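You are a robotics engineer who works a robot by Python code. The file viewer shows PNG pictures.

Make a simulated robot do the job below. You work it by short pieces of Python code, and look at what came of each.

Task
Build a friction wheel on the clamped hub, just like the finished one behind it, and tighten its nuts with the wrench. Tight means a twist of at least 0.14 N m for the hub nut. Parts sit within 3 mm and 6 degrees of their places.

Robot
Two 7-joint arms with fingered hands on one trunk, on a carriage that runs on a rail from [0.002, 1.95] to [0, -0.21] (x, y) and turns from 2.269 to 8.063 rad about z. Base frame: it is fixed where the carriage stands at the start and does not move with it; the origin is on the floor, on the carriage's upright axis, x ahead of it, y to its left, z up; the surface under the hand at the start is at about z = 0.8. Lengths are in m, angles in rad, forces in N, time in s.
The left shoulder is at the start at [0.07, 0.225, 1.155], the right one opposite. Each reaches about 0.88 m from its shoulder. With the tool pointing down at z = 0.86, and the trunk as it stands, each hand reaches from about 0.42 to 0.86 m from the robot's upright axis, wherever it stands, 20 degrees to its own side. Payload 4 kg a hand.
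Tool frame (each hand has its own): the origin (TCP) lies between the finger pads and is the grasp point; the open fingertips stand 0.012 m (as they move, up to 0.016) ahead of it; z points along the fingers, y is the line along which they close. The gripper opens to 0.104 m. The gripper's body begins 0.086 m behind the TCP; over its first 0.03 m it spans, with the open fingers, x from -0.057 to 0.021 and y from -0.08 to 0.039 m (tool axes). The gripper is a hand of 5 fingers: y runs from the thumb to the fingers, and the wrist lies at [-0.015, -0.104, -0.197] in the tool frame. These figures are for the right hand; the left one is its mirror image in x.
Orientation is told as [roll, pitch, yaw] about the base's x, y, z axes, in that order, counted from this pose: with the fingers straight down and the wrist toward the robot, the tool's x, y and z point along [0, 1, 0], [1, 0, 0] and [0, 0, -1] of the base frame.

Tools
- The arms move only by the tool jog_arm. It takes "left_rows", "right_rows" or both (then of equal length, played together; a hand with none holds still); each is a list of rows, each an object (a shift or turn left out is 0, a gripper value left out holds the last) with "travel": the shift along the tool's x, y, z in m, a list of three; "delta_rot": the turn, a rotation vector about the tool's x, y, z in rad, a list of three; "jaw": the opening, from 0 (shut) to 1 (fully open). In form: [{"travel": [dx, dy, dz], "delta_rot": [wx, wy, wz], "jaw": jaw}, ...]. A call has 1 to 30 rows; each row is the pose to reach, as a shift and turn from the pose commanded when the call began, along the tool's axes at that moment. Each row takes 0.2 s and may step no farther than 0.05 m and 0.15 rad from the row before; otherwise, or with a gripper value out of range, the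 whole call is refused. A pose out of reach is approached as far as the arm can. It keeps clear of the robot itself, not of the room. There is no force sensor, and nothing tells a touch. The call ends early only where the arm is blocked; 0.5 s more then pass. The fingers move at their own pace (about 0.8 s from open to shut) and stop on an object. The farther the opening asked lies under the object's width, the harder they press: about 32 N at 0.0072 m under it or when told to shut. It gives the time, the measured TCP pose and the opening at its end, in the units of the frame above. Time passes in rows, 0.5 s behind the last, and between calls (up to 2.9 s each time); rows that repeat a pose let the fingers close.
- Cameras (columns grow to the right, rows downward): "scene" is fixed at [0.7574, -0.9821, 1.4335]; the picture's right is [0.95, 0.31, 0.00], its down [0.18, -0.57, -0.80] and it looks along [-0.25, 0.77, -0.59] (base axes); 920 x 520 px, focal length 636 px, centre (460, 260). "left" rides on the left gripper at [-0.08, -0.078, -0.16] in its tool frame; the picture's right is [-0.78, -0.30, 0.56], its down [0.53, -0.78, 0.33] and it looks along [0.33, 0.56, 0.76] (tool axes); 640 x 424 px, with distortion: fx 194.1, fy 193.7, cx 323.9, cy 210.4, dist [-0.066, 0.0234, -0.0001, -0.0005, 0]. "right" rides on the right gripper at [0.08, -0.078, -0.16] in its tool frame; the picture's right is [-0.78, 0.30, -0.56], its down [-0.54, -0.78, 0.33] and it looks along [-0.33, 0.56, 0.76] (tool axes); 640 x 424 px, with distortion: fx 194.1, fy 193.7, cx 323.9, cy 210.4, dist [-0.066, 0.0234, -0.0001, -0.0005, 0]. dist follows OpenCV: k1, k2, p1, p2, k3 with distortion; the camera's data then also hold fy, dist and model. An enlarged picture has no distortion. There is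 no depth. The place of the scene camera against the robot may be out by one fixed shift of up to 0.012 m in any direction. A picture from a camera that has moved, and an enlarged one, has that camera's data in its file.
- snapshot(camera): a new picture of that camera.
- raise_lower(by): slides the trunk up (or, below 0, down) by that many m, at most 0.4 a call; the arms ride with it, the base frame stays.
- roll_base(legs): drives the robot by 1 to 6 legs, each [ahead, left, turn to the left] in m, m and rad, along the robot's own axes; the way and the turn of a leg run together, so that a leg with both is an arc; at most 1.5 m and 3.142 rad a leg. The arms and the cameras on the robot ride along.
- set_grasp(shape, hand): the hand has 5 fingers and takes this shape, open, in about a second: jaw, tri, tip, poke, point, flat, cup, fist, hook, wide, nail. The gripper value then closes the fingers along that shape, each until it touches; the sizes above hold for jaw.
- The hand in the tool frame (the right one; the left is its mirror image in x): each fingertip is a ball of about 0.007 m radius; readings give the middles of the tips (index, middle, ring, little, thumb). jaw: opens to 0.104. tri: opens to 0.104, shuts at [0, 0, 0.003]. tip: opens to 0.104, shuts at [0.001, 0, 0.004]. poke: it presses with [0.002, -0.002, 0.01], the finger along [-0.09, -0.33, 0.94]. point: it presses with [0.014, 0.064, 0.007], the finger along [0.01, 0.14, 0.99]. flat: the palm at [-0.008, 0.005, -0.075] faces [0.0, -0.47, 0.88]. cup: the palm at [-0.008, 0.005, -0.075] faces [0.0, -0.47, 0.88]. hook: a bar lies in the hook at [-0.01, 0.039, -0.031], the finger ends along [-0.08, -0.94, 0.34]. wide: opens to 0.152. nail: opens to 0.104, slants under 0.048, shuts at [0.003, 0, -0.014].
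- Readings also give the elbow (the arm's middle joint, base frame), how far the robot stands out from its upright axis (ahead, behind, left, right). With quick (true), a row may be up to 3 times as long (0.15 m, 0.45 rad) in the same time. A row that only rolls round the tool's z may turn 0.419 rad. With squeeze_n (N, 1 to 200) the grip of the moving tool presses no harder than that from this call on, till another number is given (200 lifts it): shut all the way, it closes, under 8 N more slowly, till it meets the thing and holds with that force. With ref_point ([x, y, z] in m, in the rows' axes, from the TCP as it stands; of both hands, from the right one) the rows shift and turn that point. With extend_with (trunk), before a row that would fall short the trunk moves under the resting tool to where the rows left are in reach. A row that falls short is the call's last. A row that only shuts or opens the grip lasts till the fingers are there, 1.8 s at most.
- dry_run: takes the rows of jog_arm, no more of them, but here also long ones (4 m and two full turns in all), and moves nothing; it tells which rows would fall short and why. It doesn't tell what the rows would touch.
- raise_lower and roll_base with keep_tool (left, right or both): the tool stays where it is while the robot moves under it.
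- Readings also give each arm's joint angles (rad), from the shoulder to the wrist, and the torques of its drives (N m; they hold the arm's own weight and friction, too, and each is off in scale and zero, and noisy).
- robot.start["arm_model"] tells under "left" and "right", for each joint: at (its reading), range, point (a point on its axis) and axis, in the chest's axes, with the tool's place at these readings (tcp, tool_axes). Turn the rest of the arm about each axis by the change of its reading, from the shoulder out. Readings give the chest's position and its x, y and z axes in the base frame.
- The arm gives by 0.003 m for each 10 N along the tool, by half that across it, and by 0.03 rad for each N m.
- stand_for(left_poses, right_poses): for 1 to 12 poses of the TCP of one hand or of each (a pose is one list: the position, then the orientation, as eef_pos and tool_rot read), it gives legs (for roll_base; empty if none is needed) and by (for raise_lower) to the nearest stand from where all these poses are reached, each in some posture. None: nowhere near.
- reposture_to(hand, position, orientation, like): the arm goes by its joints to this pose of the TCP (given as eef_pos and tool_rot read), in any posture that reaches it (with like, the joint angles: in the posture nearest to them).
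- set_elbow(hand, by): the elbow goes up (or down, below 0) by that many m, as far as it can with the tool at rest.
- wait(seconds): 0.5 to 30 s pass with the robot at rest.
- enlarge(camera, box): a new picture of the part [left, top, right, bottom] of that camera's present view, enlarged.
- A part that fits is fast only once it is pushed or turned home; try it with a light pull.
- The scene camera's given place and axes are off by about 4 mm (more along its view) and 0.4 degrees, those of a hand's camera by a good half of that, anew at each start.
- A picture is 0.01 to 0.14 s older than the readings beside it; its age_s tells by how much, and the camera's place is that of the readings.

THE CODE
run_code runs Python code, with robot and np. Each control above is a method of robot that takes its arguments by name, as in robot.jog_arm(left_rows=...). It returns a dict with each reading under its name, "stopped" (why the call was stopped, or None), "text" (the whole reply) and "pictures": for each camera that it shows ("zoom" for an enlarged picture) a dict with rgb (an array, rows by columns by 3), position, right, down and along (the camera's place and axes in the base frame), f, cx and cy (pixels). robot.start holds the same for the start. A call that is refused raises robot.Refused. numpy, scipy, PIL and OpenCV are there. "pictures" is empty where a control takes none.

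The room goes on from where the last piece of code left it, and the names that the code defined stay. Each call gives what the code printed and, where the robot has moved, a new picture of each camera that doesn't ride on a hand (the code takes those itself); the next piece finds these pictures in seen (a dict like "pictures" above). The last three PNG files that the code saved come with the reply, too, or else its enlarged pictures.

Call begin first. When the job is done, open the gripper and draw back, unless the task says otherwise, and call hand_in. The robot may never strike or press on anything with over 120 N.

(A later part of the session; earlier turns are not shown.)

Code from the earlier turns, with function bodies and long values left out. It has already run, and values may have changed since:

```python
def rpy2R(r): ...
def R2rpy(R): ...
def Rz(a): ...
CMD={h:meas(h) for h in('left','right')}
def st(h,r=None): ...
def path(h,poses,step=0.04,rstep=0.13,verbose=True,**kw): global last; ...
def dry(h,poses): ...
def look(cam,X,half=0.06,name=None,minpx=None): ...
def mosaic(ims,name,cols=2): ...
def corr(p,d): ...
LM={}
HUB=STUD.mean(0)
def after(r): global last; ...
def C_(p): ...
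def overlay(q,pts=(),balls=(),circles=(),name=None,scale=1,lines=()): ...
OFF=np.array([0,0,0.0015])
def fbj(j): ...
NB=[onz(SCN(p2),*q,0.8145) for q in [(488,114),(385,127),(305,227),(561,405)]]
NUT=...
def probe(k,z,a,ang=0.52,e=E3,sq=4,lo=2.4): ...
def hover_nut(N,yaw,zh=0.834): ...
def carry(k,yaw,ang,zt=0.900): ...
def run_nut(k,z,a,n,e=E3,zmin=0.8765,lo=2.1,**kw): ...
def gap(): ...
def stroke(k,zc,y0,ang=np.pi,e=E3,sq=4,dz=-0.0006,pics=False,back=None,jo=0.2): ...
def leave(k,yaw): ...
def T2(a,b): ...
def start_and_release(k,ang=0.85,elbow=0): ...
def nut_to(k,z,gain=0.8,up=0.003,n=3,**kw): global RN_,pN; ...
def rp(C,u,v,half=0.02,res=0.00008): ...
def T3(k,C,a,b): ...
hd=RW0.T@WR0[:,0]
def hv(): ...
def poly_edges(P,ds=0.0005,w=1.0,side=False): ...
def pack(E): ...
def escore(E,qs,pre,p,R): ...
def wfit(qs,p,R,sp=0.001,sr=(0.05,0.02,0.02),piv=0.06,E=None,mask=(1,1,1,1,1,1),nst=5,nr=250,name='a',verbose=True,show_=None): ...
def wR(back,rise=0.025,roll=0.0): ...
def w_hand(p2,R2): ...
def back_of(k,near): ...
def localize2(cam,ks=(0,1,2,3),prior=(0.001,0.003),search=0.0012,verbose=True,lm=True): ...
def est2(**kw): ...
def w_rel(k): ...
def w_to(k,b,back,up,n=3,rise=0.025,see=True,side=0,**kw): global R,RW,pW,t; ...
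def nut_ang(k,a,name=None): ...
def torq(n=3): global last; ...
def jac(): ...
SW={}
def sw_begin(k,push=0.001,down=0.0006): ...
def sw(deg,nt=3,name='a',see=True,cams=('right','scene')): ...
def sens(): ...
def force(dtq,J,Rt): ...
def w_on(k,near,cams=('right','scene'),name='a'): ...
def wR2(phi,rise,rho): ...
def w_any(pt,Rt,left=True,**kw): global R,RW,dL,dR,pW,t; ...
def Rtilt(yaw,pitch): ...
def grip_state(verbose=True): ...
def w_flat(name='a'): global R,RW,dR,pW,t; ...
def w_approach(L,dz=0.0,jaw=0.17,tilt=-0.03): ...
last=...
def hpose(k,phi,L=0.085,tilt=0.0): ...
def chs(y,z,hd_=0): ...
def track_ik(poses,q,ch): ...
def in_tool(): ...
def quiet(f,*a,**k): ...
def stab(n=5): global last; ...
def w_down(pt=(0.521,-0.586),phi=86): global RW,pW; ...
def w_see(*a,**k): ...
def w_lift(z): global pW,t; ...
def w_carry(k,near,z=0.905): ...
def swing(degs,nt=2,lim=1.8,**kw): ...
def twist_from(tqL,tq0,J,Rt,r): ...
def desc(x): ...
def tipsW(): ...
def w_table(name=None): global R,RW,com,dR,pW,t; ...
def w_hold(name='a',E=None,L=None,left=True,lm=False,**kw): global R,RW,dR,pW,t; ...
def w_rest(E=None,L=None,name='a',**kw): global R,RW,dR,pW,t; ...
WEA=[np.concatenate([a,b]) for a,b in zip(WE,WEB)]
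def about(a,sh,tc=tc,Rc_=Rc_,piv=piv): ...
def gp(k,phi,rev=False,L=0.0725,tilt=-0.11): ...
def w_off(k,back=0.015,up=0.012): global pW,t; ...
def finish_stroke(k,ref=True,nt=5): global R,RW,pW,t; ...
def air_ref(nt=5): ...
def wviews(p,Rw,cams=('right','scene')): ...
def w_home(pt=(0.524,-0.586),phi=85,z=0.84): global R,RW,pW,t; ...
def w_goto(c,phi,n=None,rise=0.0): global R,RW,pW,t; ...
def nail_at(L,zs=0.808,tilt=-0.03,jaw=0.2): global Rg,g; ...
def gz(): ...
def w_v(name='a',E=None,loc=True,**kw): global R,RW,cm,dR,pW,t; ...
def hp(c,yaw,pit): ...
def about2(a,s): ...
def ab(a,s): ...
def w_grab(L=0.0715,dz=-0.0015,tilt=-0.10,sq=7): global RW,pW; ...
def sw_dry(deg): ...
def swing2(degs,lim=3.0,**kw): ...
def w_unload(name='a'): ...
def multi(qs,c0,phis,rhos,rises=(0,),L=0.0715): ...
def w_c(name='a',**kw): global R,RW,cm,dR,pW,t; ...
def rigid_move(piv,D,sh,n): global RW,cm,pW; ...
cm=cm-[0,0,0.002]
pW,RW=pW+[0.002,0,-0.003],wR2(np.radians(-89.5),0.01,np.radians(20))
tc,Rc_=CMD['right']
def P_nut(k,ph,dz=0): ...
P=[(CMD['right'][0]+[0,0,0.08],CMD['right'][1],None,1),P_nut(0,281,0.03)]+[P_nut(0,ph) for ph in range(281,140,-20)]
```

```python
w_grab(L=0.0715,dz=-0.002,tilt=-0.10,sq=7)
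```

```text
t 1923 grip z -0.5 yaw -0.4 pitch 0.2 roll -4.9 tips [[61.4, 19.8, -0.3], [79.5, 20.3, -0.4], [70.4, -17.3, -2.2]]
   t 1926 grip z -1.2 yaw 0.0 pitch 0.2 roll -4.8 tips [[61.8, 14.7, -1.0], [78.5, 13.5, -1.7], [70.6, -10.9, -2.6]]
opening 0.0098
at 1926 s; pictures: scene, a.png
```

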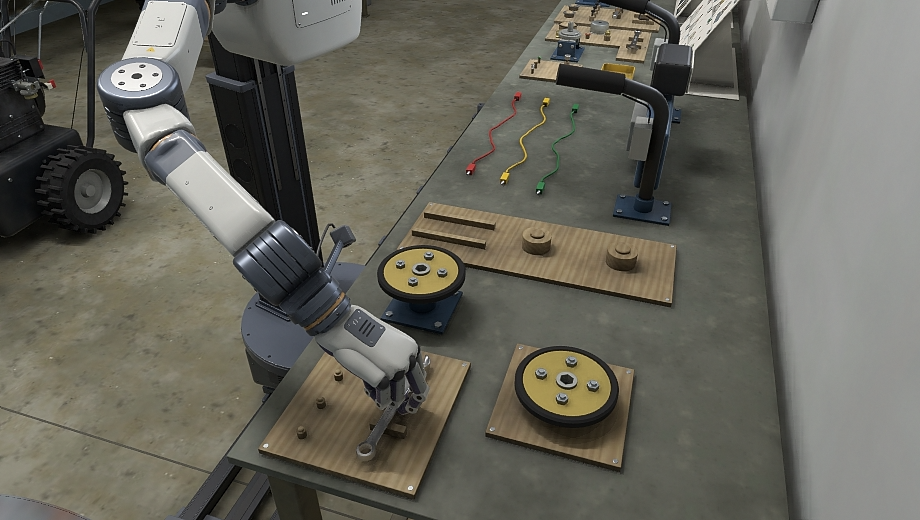

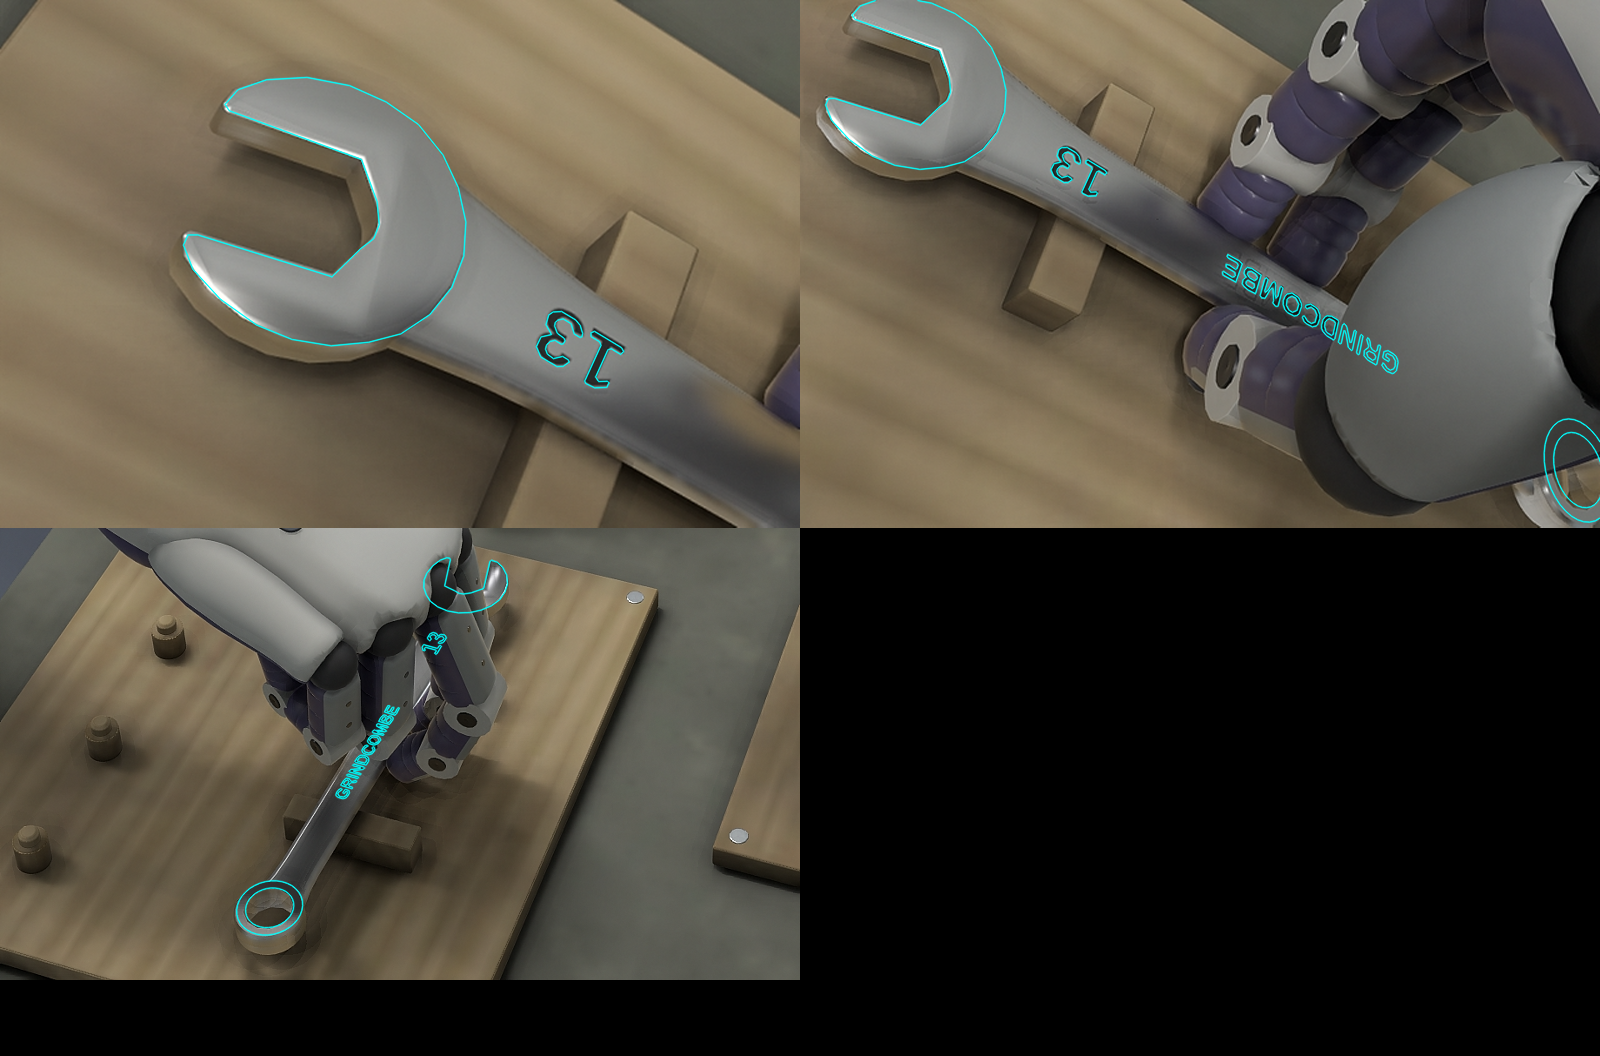

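```python
tc,Rc_=CMD['right']
path('right',[(tc,Rc_,0.0,1),(tc+[0,0,0.006],Rc_,None,3)],squeeze_n=8,verbose=False);pW=pW+[0,0,0.006]
quiet(w_flat);gz();print(pW,last['right_opening'])
```

```text
t 1927 grip z -1.0 yaw -0.2 pitch 0.3 roll -3.9 tips [[62.3, 13.6, -1.3], [79.4, 13.9, -1.0], [70.5, -11.0, -2.2]]
[ 0.5318 -0.439   0.8299] 0.0095
at 1927 s; pictures: scene, a.png
```

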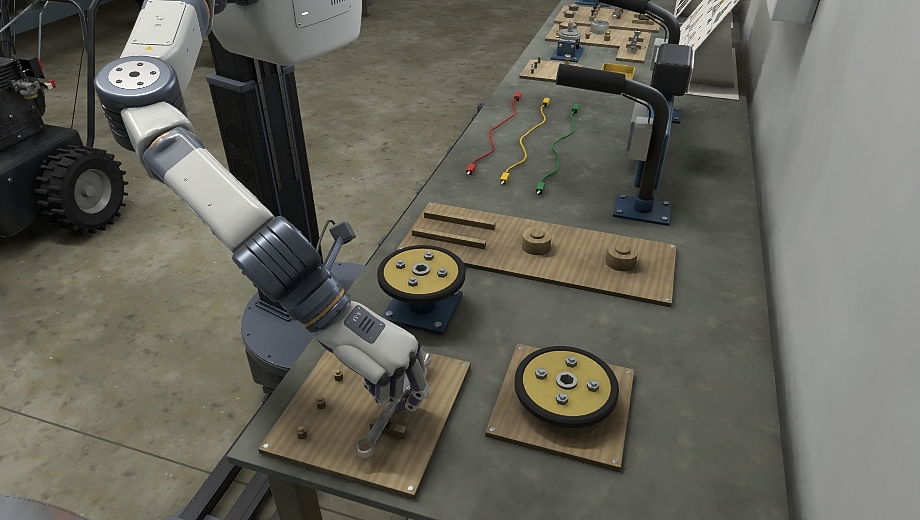

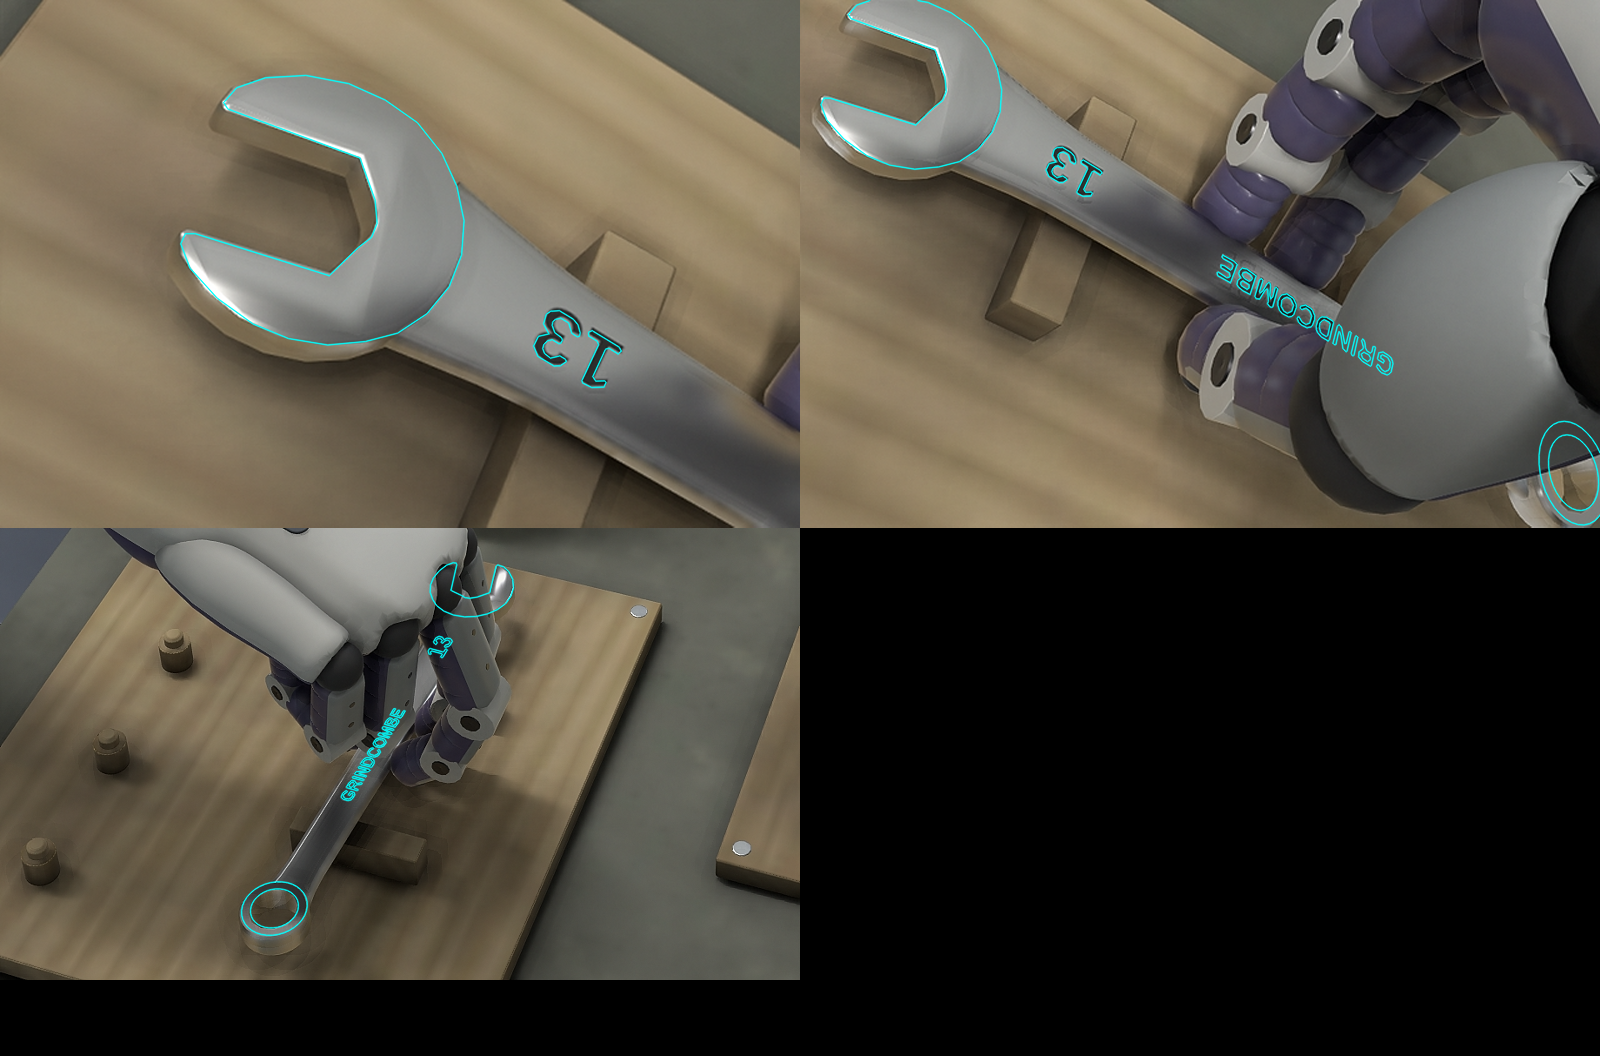

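```python
print('earlier stroke began at back',np.degrees(SW['b'])%360,'now',np.degrees(back_of(0,np.radians(296)))%360)
w_carry(0,296);r_=w_on(0,296);print(r_)
```

```text
earlier stroke began at back 240.21817948084515 now 295.8942961502516
insert at 295.9
right t 1932.8 p [ 0.4794 -0.3944  0.893 ] rpy [-0.021 -0.067  0.201] open 0.0107 err mm [-0.  -0.1 -1.7] er [-0.001 -0.003  0.004] q [1.229, 1.246, -1.401, 1.454, 1.702, -0.716, -0.367] 
   t 1933 jaw back 16.5 side -1.6 up 17.2 ang 0.9 | rise 1.4 roll -0.7 | grip z -1.1 yaw 0.7 pitch 0.4 roll -4.5 sc 1.05
right t 1934.3 p [ 0.4781 -0.391   0.8778] rpy [-0.018 -0.072  0.191] open 0.0105 err mm [-0.7  0.8 -0.9] er [0.001 0.004 0.009] q [1.218, 1.243, -1.442, 1.456, 1.7, -0.654, -0.354] 
   t 1934 jaw back 13.7 side -0.1 up 0.9 ang -0.4 | rise 1.0 roll -0.0 | grip z -0.9 yaw 0.1 pitch 0.2 roll -4.3 sc 1.08
right t 1936.0 p [ 0.4741 -0.3819  0.8829] rpy [-0.03  -0.083  0.19 ] open 0.0 err mm [ 0.4 -2.   4.3] er [-0.003 -0.007 -0.   ] q [1.22, 1.264, -1.449, 1.515, 1.642, -0.637, -0.288] 
   t 1936 jaw back 1.4 side -0.2 up 2.0 ang 8.1 | rise 2.4 roll -0.7 | grip z -5.1 yaw 8.6 pitch 0.2 roll -5.1 sc 0.19
True
at 1937 s; pictures: scene, a.png
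```

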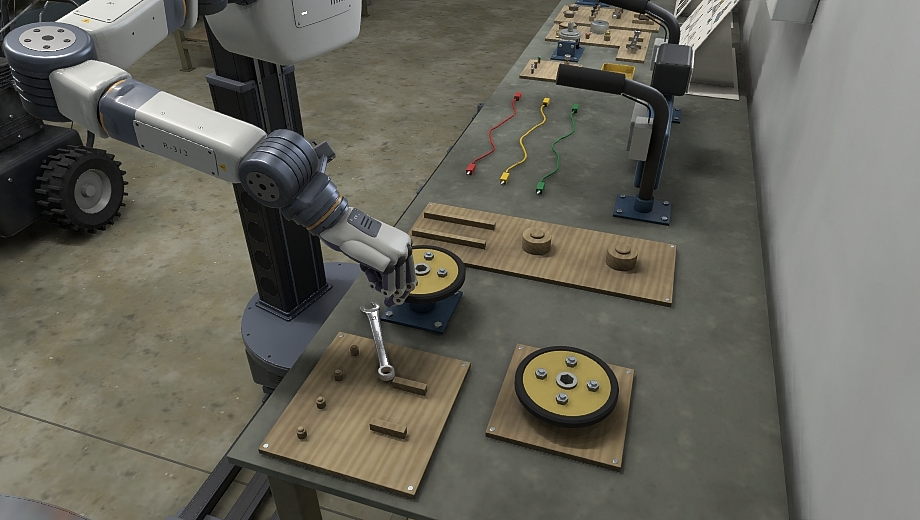

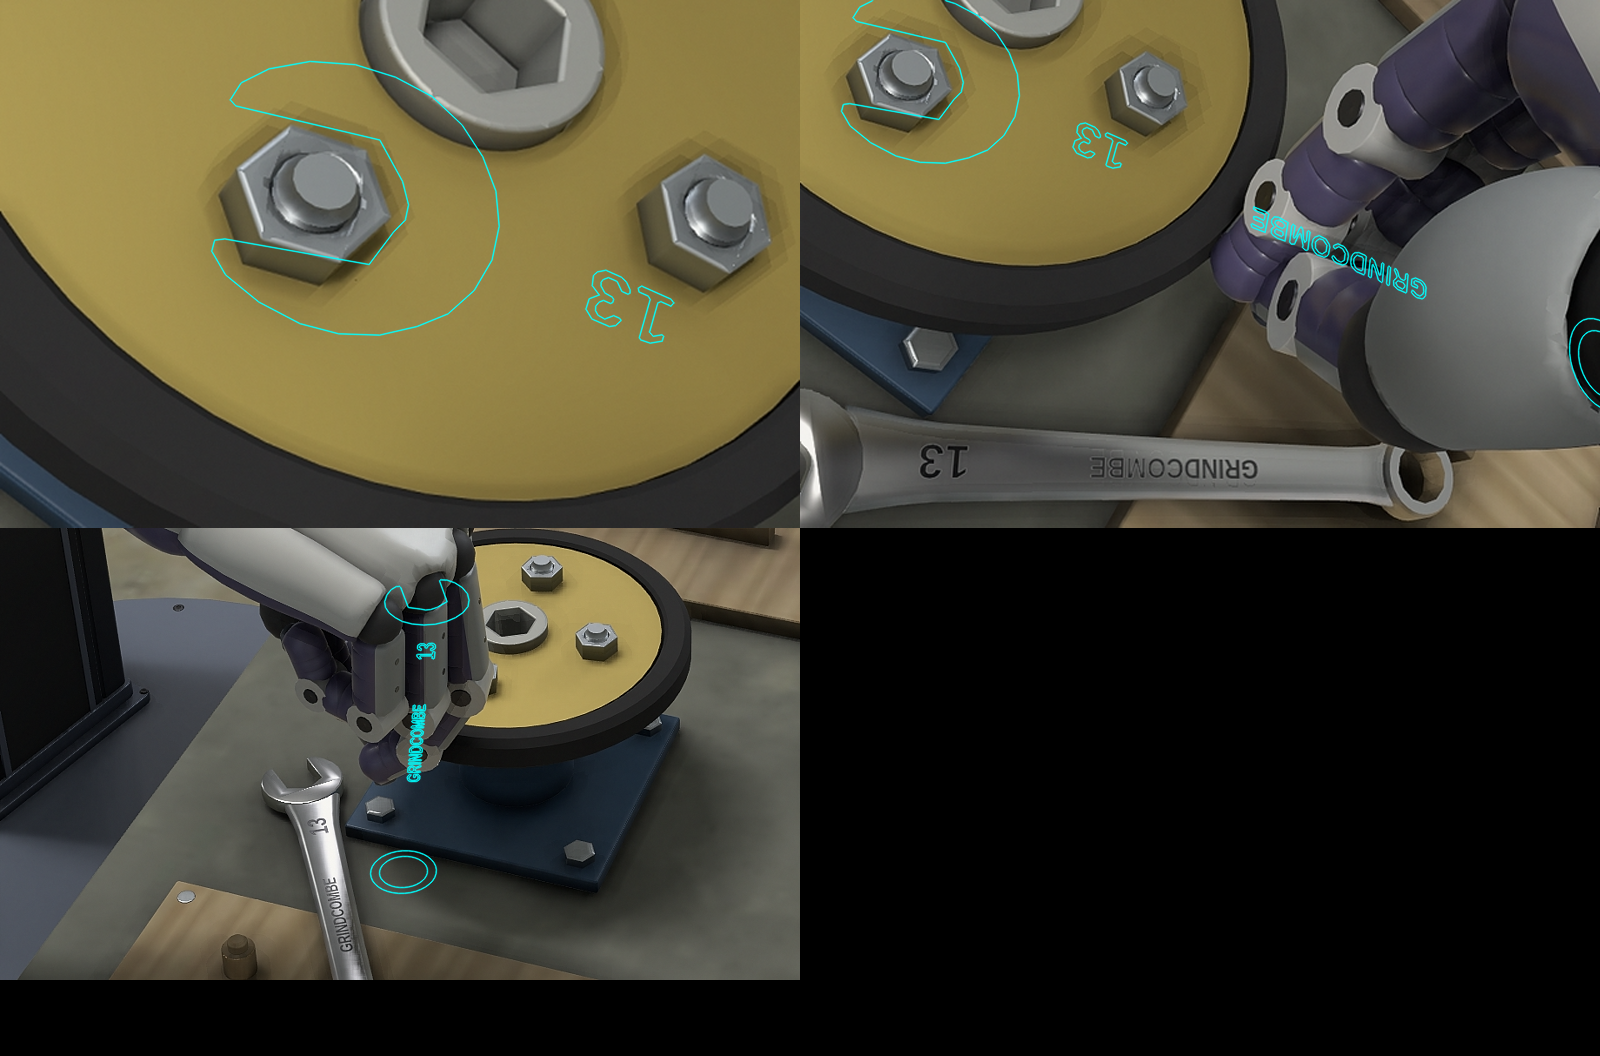

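```python
st('right');print(last['right_joint torques'])
tc,Rc_=CMD['right'];b=np.radians(296)
path('right',[(tc+Rz(b)@[0.012,0,0.006],Rc_,None,2),(tc+Rz(b)@[0.02,0,0.05],Rc_,None,3)])
dL=quiet(localize2,'left',prior=(0.003,0.006),search=0.003)
t,R,dR=est2()
ring=[(np.r_[HUB[:2],0.8705],0.054),(np.r_[HUB[:2],0.8655],0.066)]
qs=[C_(look('scene',np.r_[HUB[:2],0.865],0.06)),corr(look('right',np.r_[HUB[:2],0.865],0.075),dR),corr(look('left',np.r_[HUB[:2],0.865],0.075),dL),C_(look('scene',np.array([0.47,-0.41,0.81]),0.07))]
mosaic([overlay(q,circles=ring) for q in qs],'a')
```

```text
right t 1936.0 p [ 0.4741 -0.3819  0.8829] rpy [-0.03  -0.083  0.19 ] open 0.0 err mm [ 0.4 -2.   4.3] er [-0.003 -0.007 -0.   ] q [1.22, 1.264, -1.449, 1.515, 1.642, -0.637, -0.288] 
[7.83, 3.39, 5.65, 0.95, 0.49, -0.34, 0.02]
right t 1938.1 p [ 0.4825 -0.4001  0.9273] rpy [-0.022 -0.078  0.197] open 0.0 err mm [ 0.  -2.2 -1.3] er [ 0.004 -0.     0.007] q [1.283, 1.26, -1.382, 1.461, 1.7, -0.773, -0.349] 
right nuts 0:0.38/0.06 1:0.37/0.07 2:0.34/0.05 3:0.35/0.06 d [-0.3  0.2 -0.1  0.4 -0.5 -1. ]
  true-cmd mm [-0.4 -1.9 -0.2] rot [0.007 0.001 0.005]
at 1938 s; pictures: scene, a.png
```

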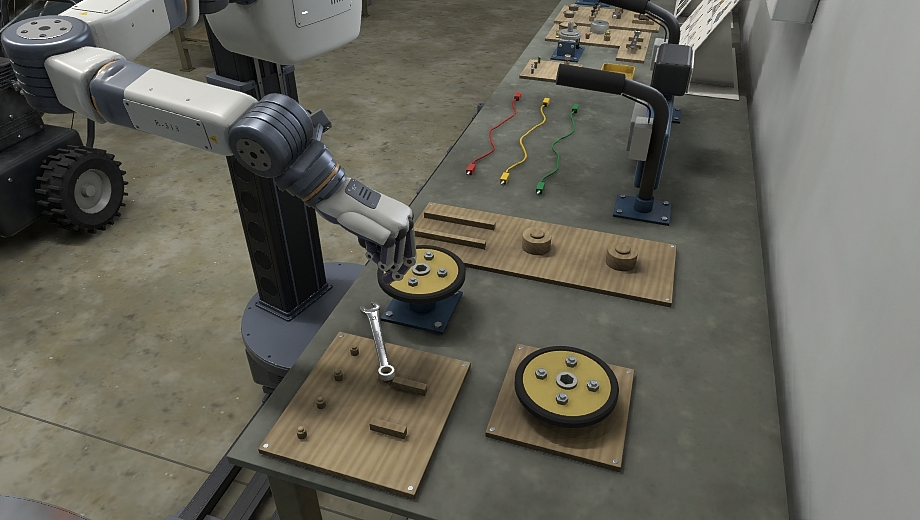

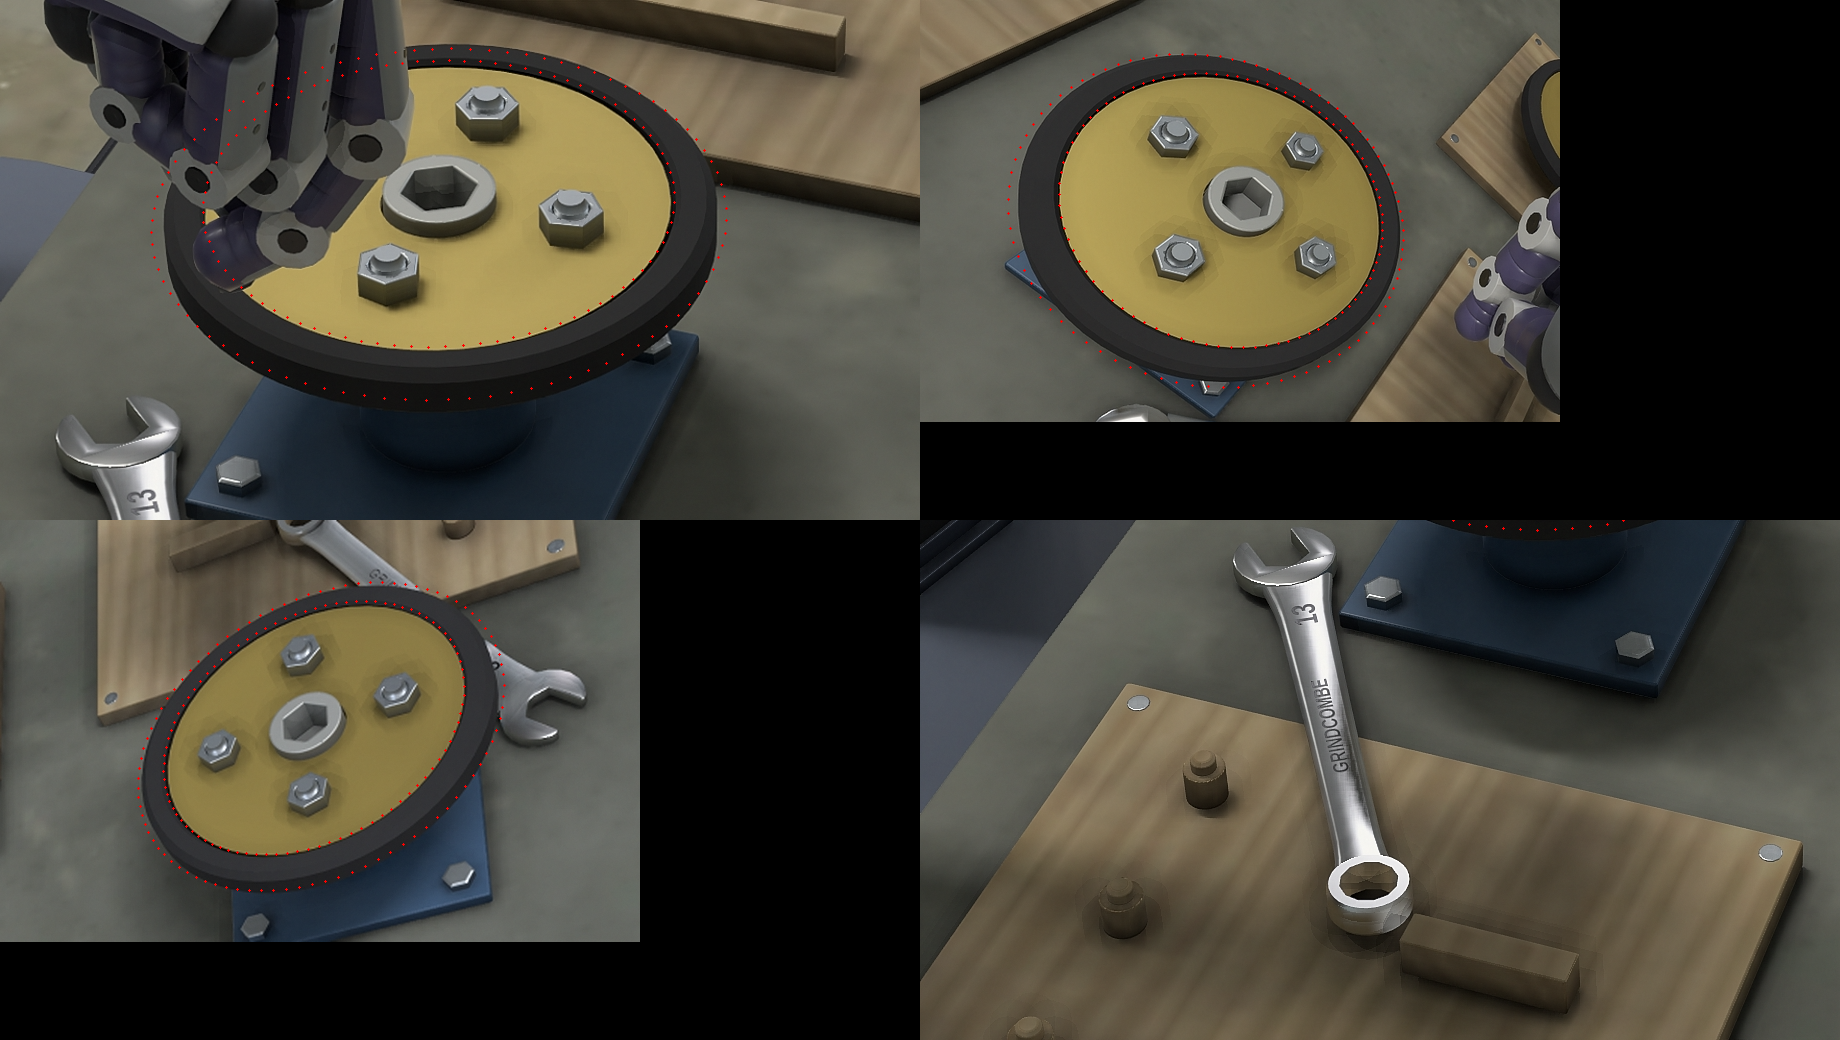

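```python
q=qs[3]
def bp(q,u,v,z):
    d=q['along']+q['right']*(u-q['cx'])/q['f']+q['down']*(v-q['cy'])/q['f'];return q['position']+d*(z-q['position'][2])/d[2]
a_=bp(q,1287-920,548-520,0.805);b_=bp(q,1369-920,880-520,0.826);print(a_,b_,np.linalg.norm(b_-a_))
d=b_-a_;ph=np.arctan2(d[1],d[0]);print(np.degrees(ph))
RW=wR2(ph,0.11,0);pW=a_.copy()
hw=RW@hd;c=pW+hw*0.075
qs2=[C_(look('scene',c,0.07)),corr(look('right',pW+hw*0.04,0.06),dR),corr(look('left',c,0.08),dL)]
pW,RW=wfit(qs2,pW,RW,E=WEA,name=None,verbose=False,sp=0.003,sr=(0.1,0.05,0.04),piv=0.0725,nr=3000,nst=8)
w_v(E=WEA,loc=False,sr=(0.05,0.02,0.02))
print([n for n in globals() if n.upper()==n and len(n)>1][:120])
```

```text
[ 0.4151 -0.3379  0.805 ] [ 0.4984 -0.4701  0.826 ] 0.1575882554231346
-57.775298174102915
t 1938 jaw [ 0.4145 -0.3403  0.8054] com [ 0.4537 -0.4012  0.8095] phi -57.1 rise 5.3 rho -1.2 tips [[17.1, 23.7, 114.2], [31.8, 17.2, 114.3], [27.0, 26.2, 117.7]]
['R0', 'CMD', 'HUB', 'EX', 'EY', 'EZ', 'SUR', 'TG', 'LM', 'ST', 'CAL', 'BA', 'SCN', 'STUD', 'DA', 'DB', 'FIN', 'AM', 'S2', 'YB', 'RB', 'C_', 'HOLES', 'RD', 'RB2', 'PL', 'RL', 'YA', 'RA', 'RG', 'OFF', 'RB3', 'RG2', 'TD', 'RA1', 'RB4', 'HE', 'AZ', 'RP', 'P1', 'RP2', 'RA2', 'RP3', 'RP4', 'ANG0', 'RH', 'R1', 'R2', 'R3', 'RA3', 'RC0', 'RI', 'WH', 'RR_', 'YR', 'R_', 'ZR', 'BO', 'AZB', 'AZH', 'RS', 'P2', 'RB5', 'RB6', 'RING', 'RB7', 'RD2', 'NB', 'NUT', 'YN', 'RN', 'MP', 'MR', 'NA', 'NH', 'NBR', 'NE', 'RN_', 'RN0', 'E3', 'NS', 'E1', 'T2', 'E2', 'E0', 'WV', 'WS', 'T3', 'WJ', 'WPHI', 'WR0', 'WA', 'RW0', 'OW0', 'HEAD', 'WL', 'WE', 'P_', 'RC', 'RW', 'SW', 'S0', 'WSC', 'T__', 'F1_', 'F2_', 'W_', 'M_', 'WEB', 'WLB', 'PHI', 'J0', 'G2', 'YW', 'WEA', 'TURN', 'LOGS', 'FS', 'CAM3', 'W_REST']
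at 1938 s; pictures: a.png
```

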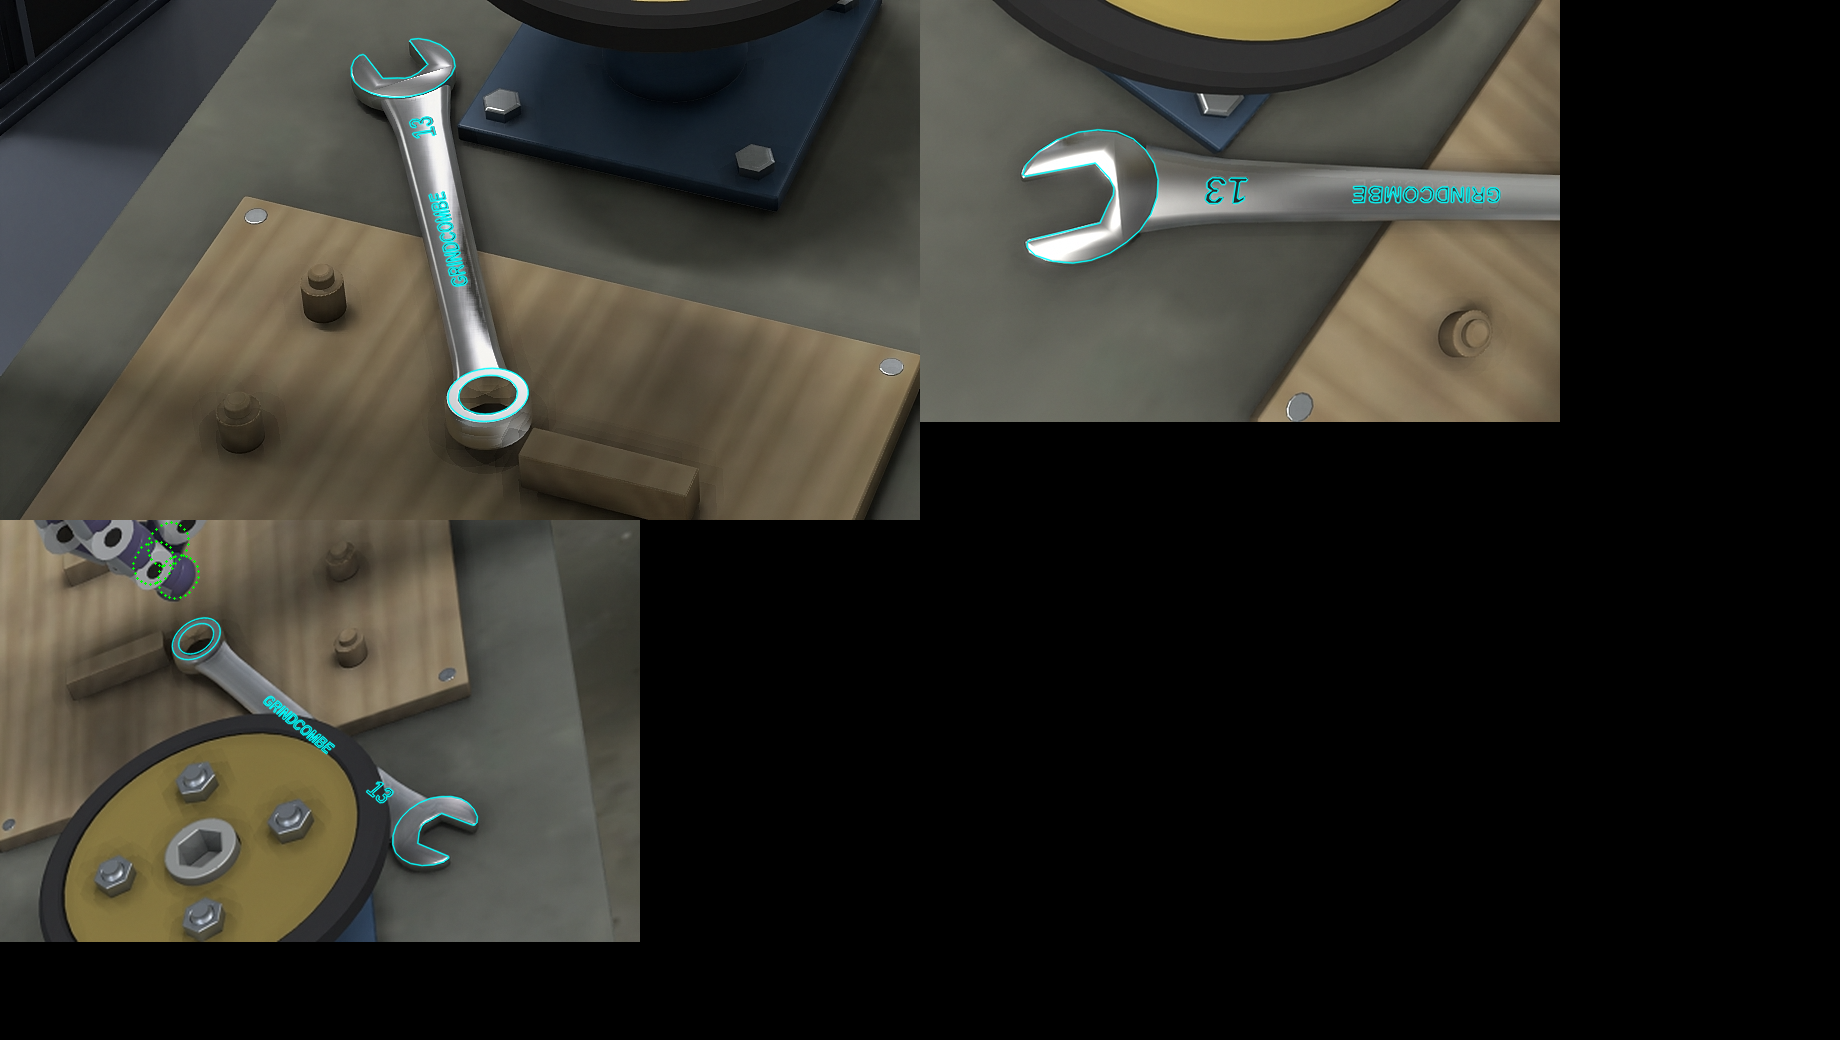

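```python
hw=RW@hd;ph=np.arctan2(hw[1],hw[0]);L=0.118
Rg=Rtilt(ph+np.pi/2,-0.03);G=np.r_[(pW+hw*L)[:2],0.8152];g=G-Rg@np.array([0.0029,-0.0007,-0.0146])+OFF
print(g,R2rpy(Rg))
tx=dry('right',[(np.r_[g[:2],0.92],Rg,None,1),(g,Rg,None,1),(g+[0.02,-0.05,0.01],Rz(-0.2)@Rg,None,1),(g+[0.05,-0.12,0.01],Rz(-0.55)@Rg,None,1)]);print(tx[:400])
print({k:np.round(v,4) if isinstance(v,np.ndarray) else v for k,v in LM.items()})
```

```text
[ 0.4808 -0.4408  0.8021] [ 0.     -0.03    0.5737]
right hand would fall short: row 4 (row 4: the arm is stretched; short by 0.046 m and 0.209 rad; the last pose is in reach with the trunk moved by -0.15 m; with extend_with the robot looks for a place from which the rows are in reach)
right fingertips at the last pose, as now bent (base frame): [[0.53, -0.554, 0.81], [0.529, -0.571, 0.811], [0.526, -0.587, 0.878], [0.524, -0.599, 0.882], [0.536, -
{'stud0': [array([ 0.4562, -0.3112,  0.878 ]), 0.00295], 'stud1': [array([ 0.4884, -0.2792,  0.8779]), 0.00295], 'stud2': [array([ 0.5203, -0.3113,  0.878 ]), 0.00295], 'stud3': [array([ 0.4882, -0.3433,  0.878 ]), 0.00295], 'ns0': [array([ 0.4049, -0.4132,  0.808 ]), 0.0029], 'ns1': [array([ 0.586 , -0.4137,  0.8082]), 0.0029], 'ns2': [array([ 0.5849, -0.6096,  0.808 ]), 0.0029], 'ns3': [array([ 0.4041, -0.6092,  0.808 ]), 0.0029], 'fs0': [array([ 0.6503, -0.3587,  0.808 ]), 0.0029], 'fs1': [array([ 0.7965, -0.3588,  0.808 ]), 0.0029], 'fs2': [array([ 0.796 , -0.5049,  0.808 ]), 0.0029], 'fs3': [array([ 0.6498, -0.505 ,  0.8084]), 0.0029], 'ds0': [array([ 0.4066, -0.0436,  0.808 ]), 0.0029], 'ds2': [array([ 0.8376, -0.0441,  0.808 ]), 0.0029]}
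at 1938 s; pictures: scene
```

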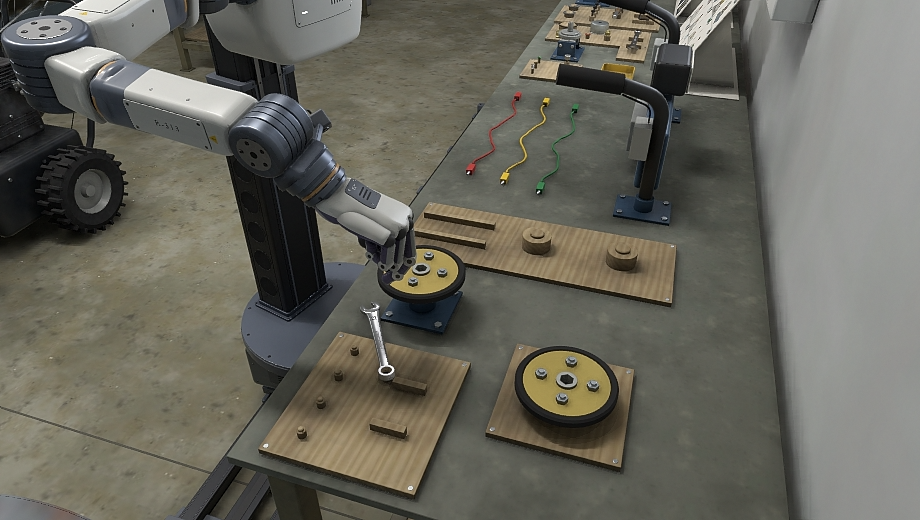

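```python
path('right',[(np.r_[g[:2],0.925],Rg,None,4)],verbose=False)
r=robot.set_grasp(shape='nail',hand='right');after(r)
path('right',[(np.r_[g[:2],0.915],Rg,0.2,3)],verbose=False);print(last['right_fingertips'])
path('right',[(g+[0,0,0.03],Rg,0.2,6)]);w_v(E=WEA,sr=(0.02,0.01,0.02),nr=600,nst=4);print(np.round(tipsW(),4))
mosaic([C_(look('scene',np.array([0.49,-0.41,0.86]),0.1)),corr(look('left',np.array([0.49,-0.41,0.86]),0.1),dL)],'b')
```

```text
[[0.0016, 0.0239, -0.0136], [-0.0094, -0.0046, -0.0472], [-0.0247, -0.0075, -0.0548], [-0.0357, -0.0077, -0.0617], [0.002, -0.0231, -0.0145]]
right t 1943.2 p [ 0.4807 -0.4407  0.8307] rpy [ 0.001 -0.031  0.57 ] open 0.0197 err mm [-0.1  0.1 -1.4] er [ 0.001 -0.    -0.004] q [1.119, 1.018, -1.281, 0.89, 2.098, -1.025, -1.22] 
t 1943 jaw [ 0.4146 -0.3406  0.8051] com [ 0.4539 -0.4014  0.8094] phi -57.0 rise 5.5 rho -1.9 tips [[47.9, 18.1, 29.7], [62.6, -6.8, 61.4], [48.4, -17.7, 28.5]]
[[ 0.4943 -0.4287  0.843 ]
 [ 0.4806 -0.4513  0.8767]
 [ 0.4862 -0.4659  0.8843]
 [ 0.4918 -0.4753  0.8912]
 [ 0.4645 -0.4487  0.843 ]]
at 1943 s; pictures: scene, a.png, b.png
```

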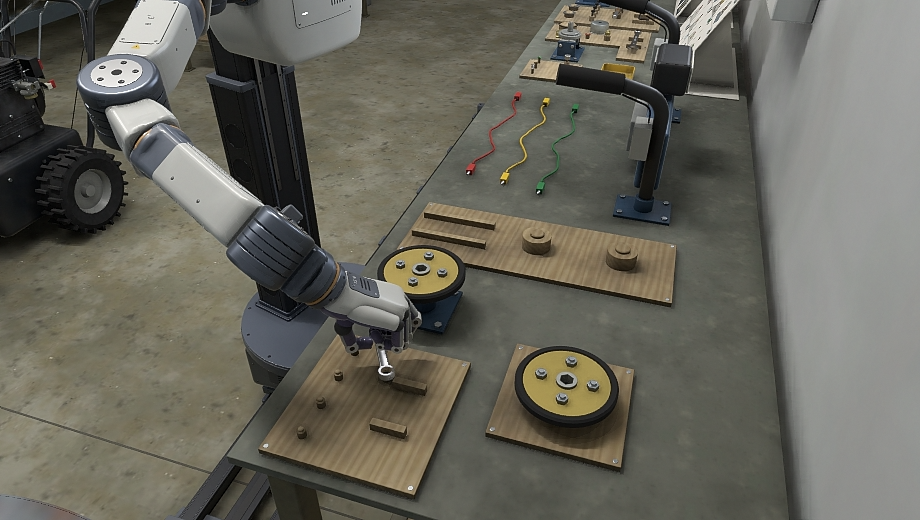

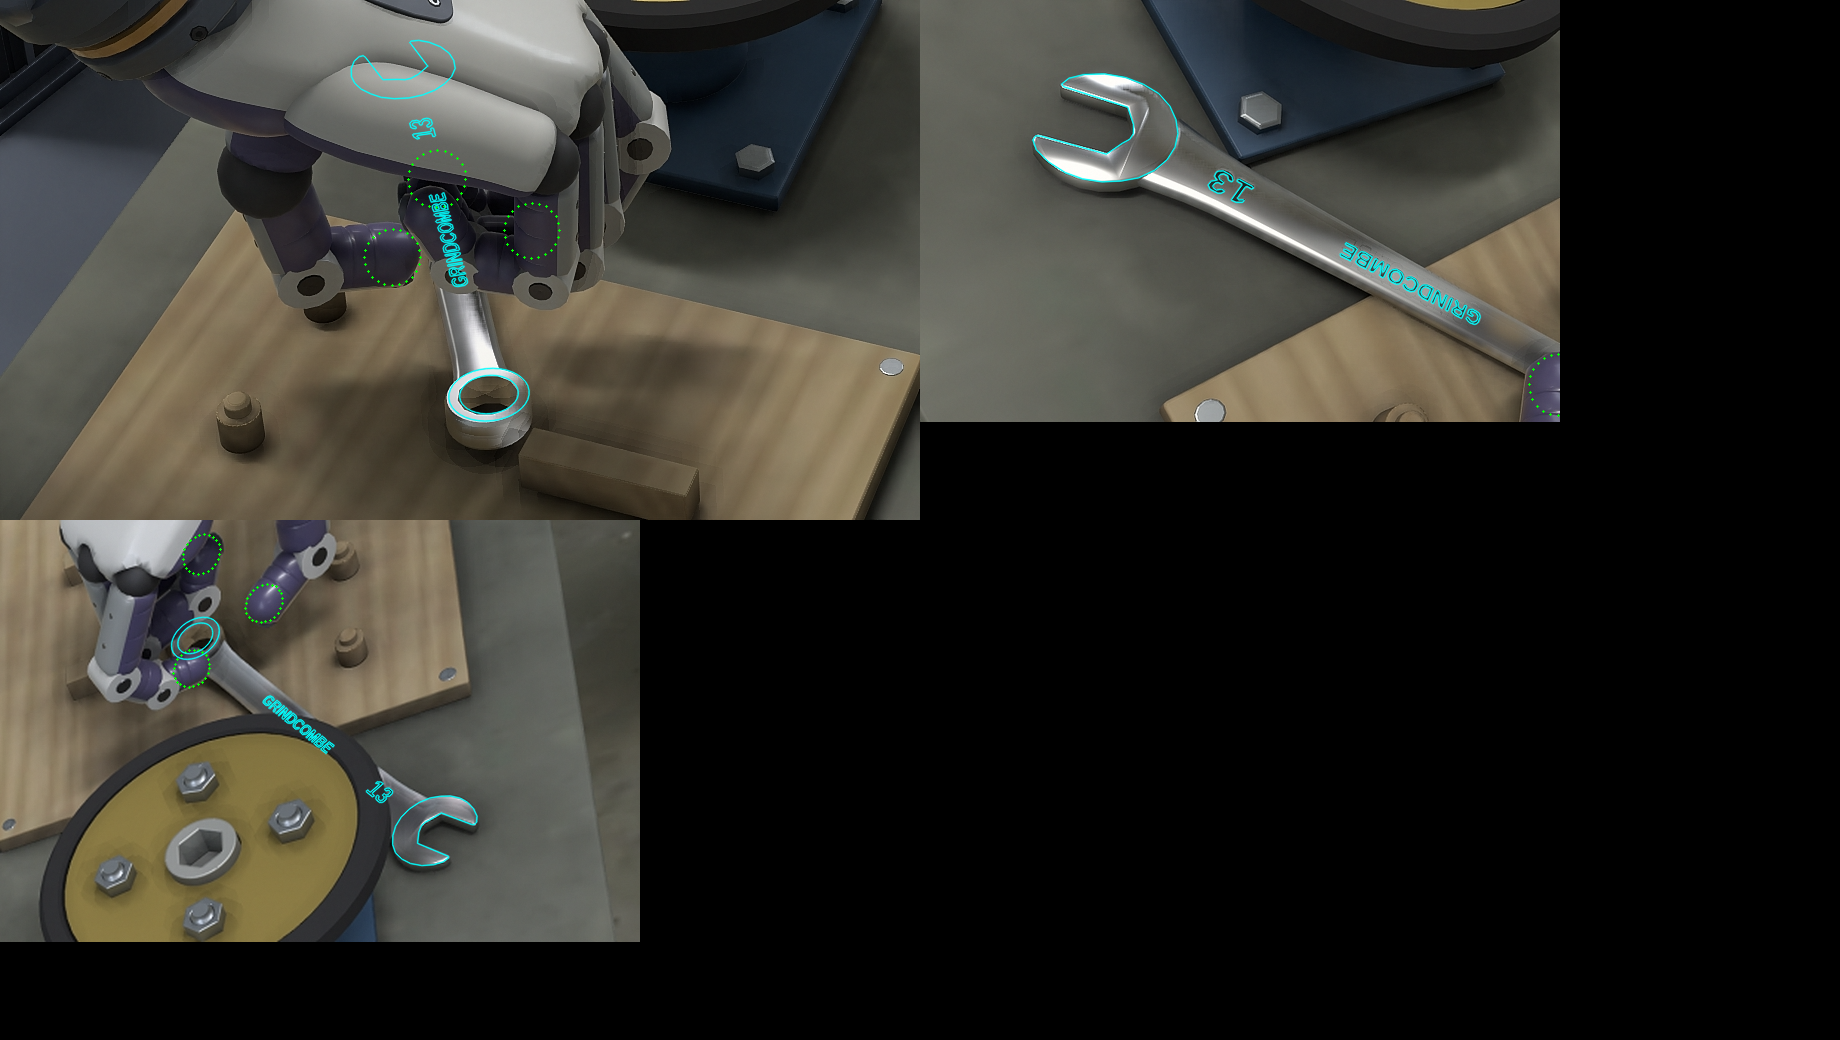

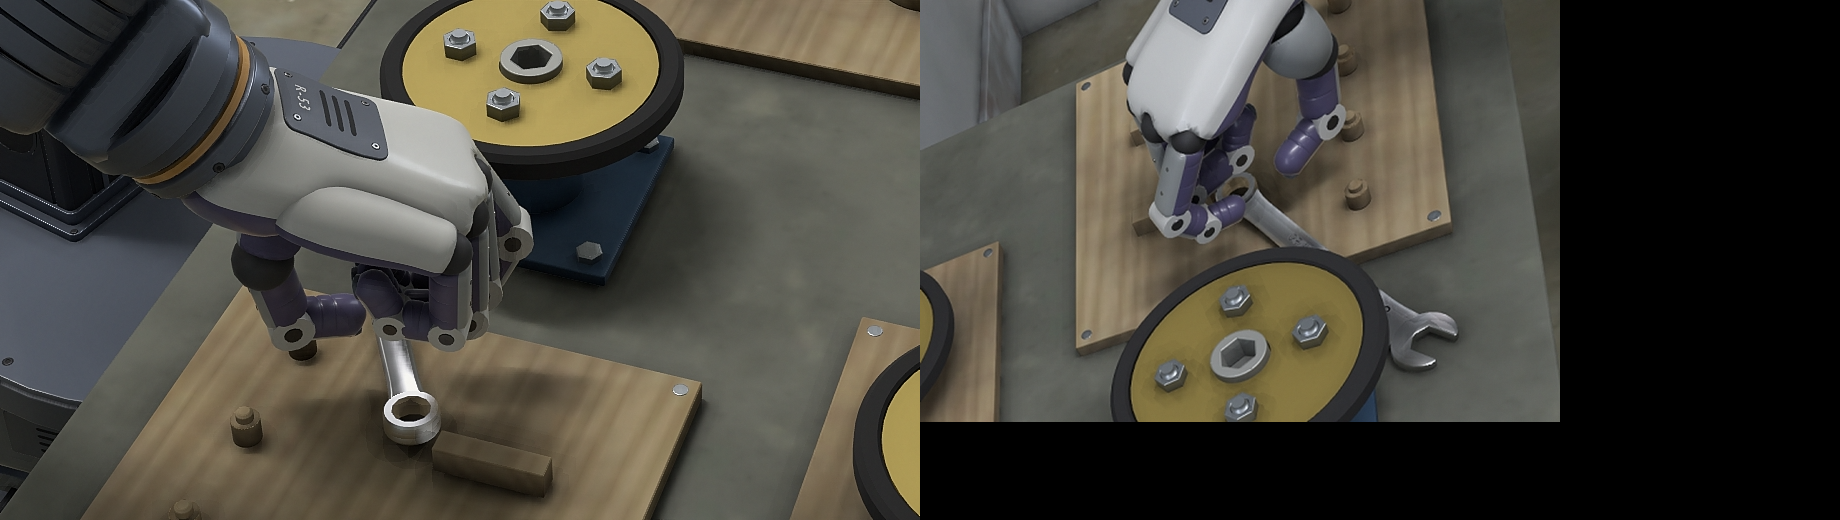

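```python
print(NUT if 'NUT' in globals() else None, NB)
qa=C_(look('scene',np.array([0.46,-0.45,0.84]),0.045));qb=corr(look('left',np.array([0.46,-0.45,0.84]),0.05),dL)
T=tipsW();yv=R[:,1]
J=[T[4]-yv*0.024+[0,0,0.004]]
mosaic([overlay(q,balls=[(x,0.007) for x in list(T[[0,4]])+J]) for q in (qa,qb)],'a');print(J)
```

```text
[(array([ 0.4714, -0.4475,  0.8145]), np.float64(0.143116998663535)), (array([ 0.4293, -0.4691,  0.8145]), np.float64(0.2530727415391778)), (array([ 0.4235, -0.534 ,  0.8145]), np.float64(0.7330382858376184)), (array([ 0.5626, -0.5844,  0.8145]), np.float64(0.5358160803622591))] [array([ 0.4712, -0.4473,  0.8145]), array([ 0.4298, -0.4694,  0.8145]), array([ 0.4236, -0.5338,  0.8145]), array([ 0.5626, -0.584 ,  0.8145])]
[array([ 0.4443, -0.4616,  0.8462])]
at 1943 s; pictures: a.png
```

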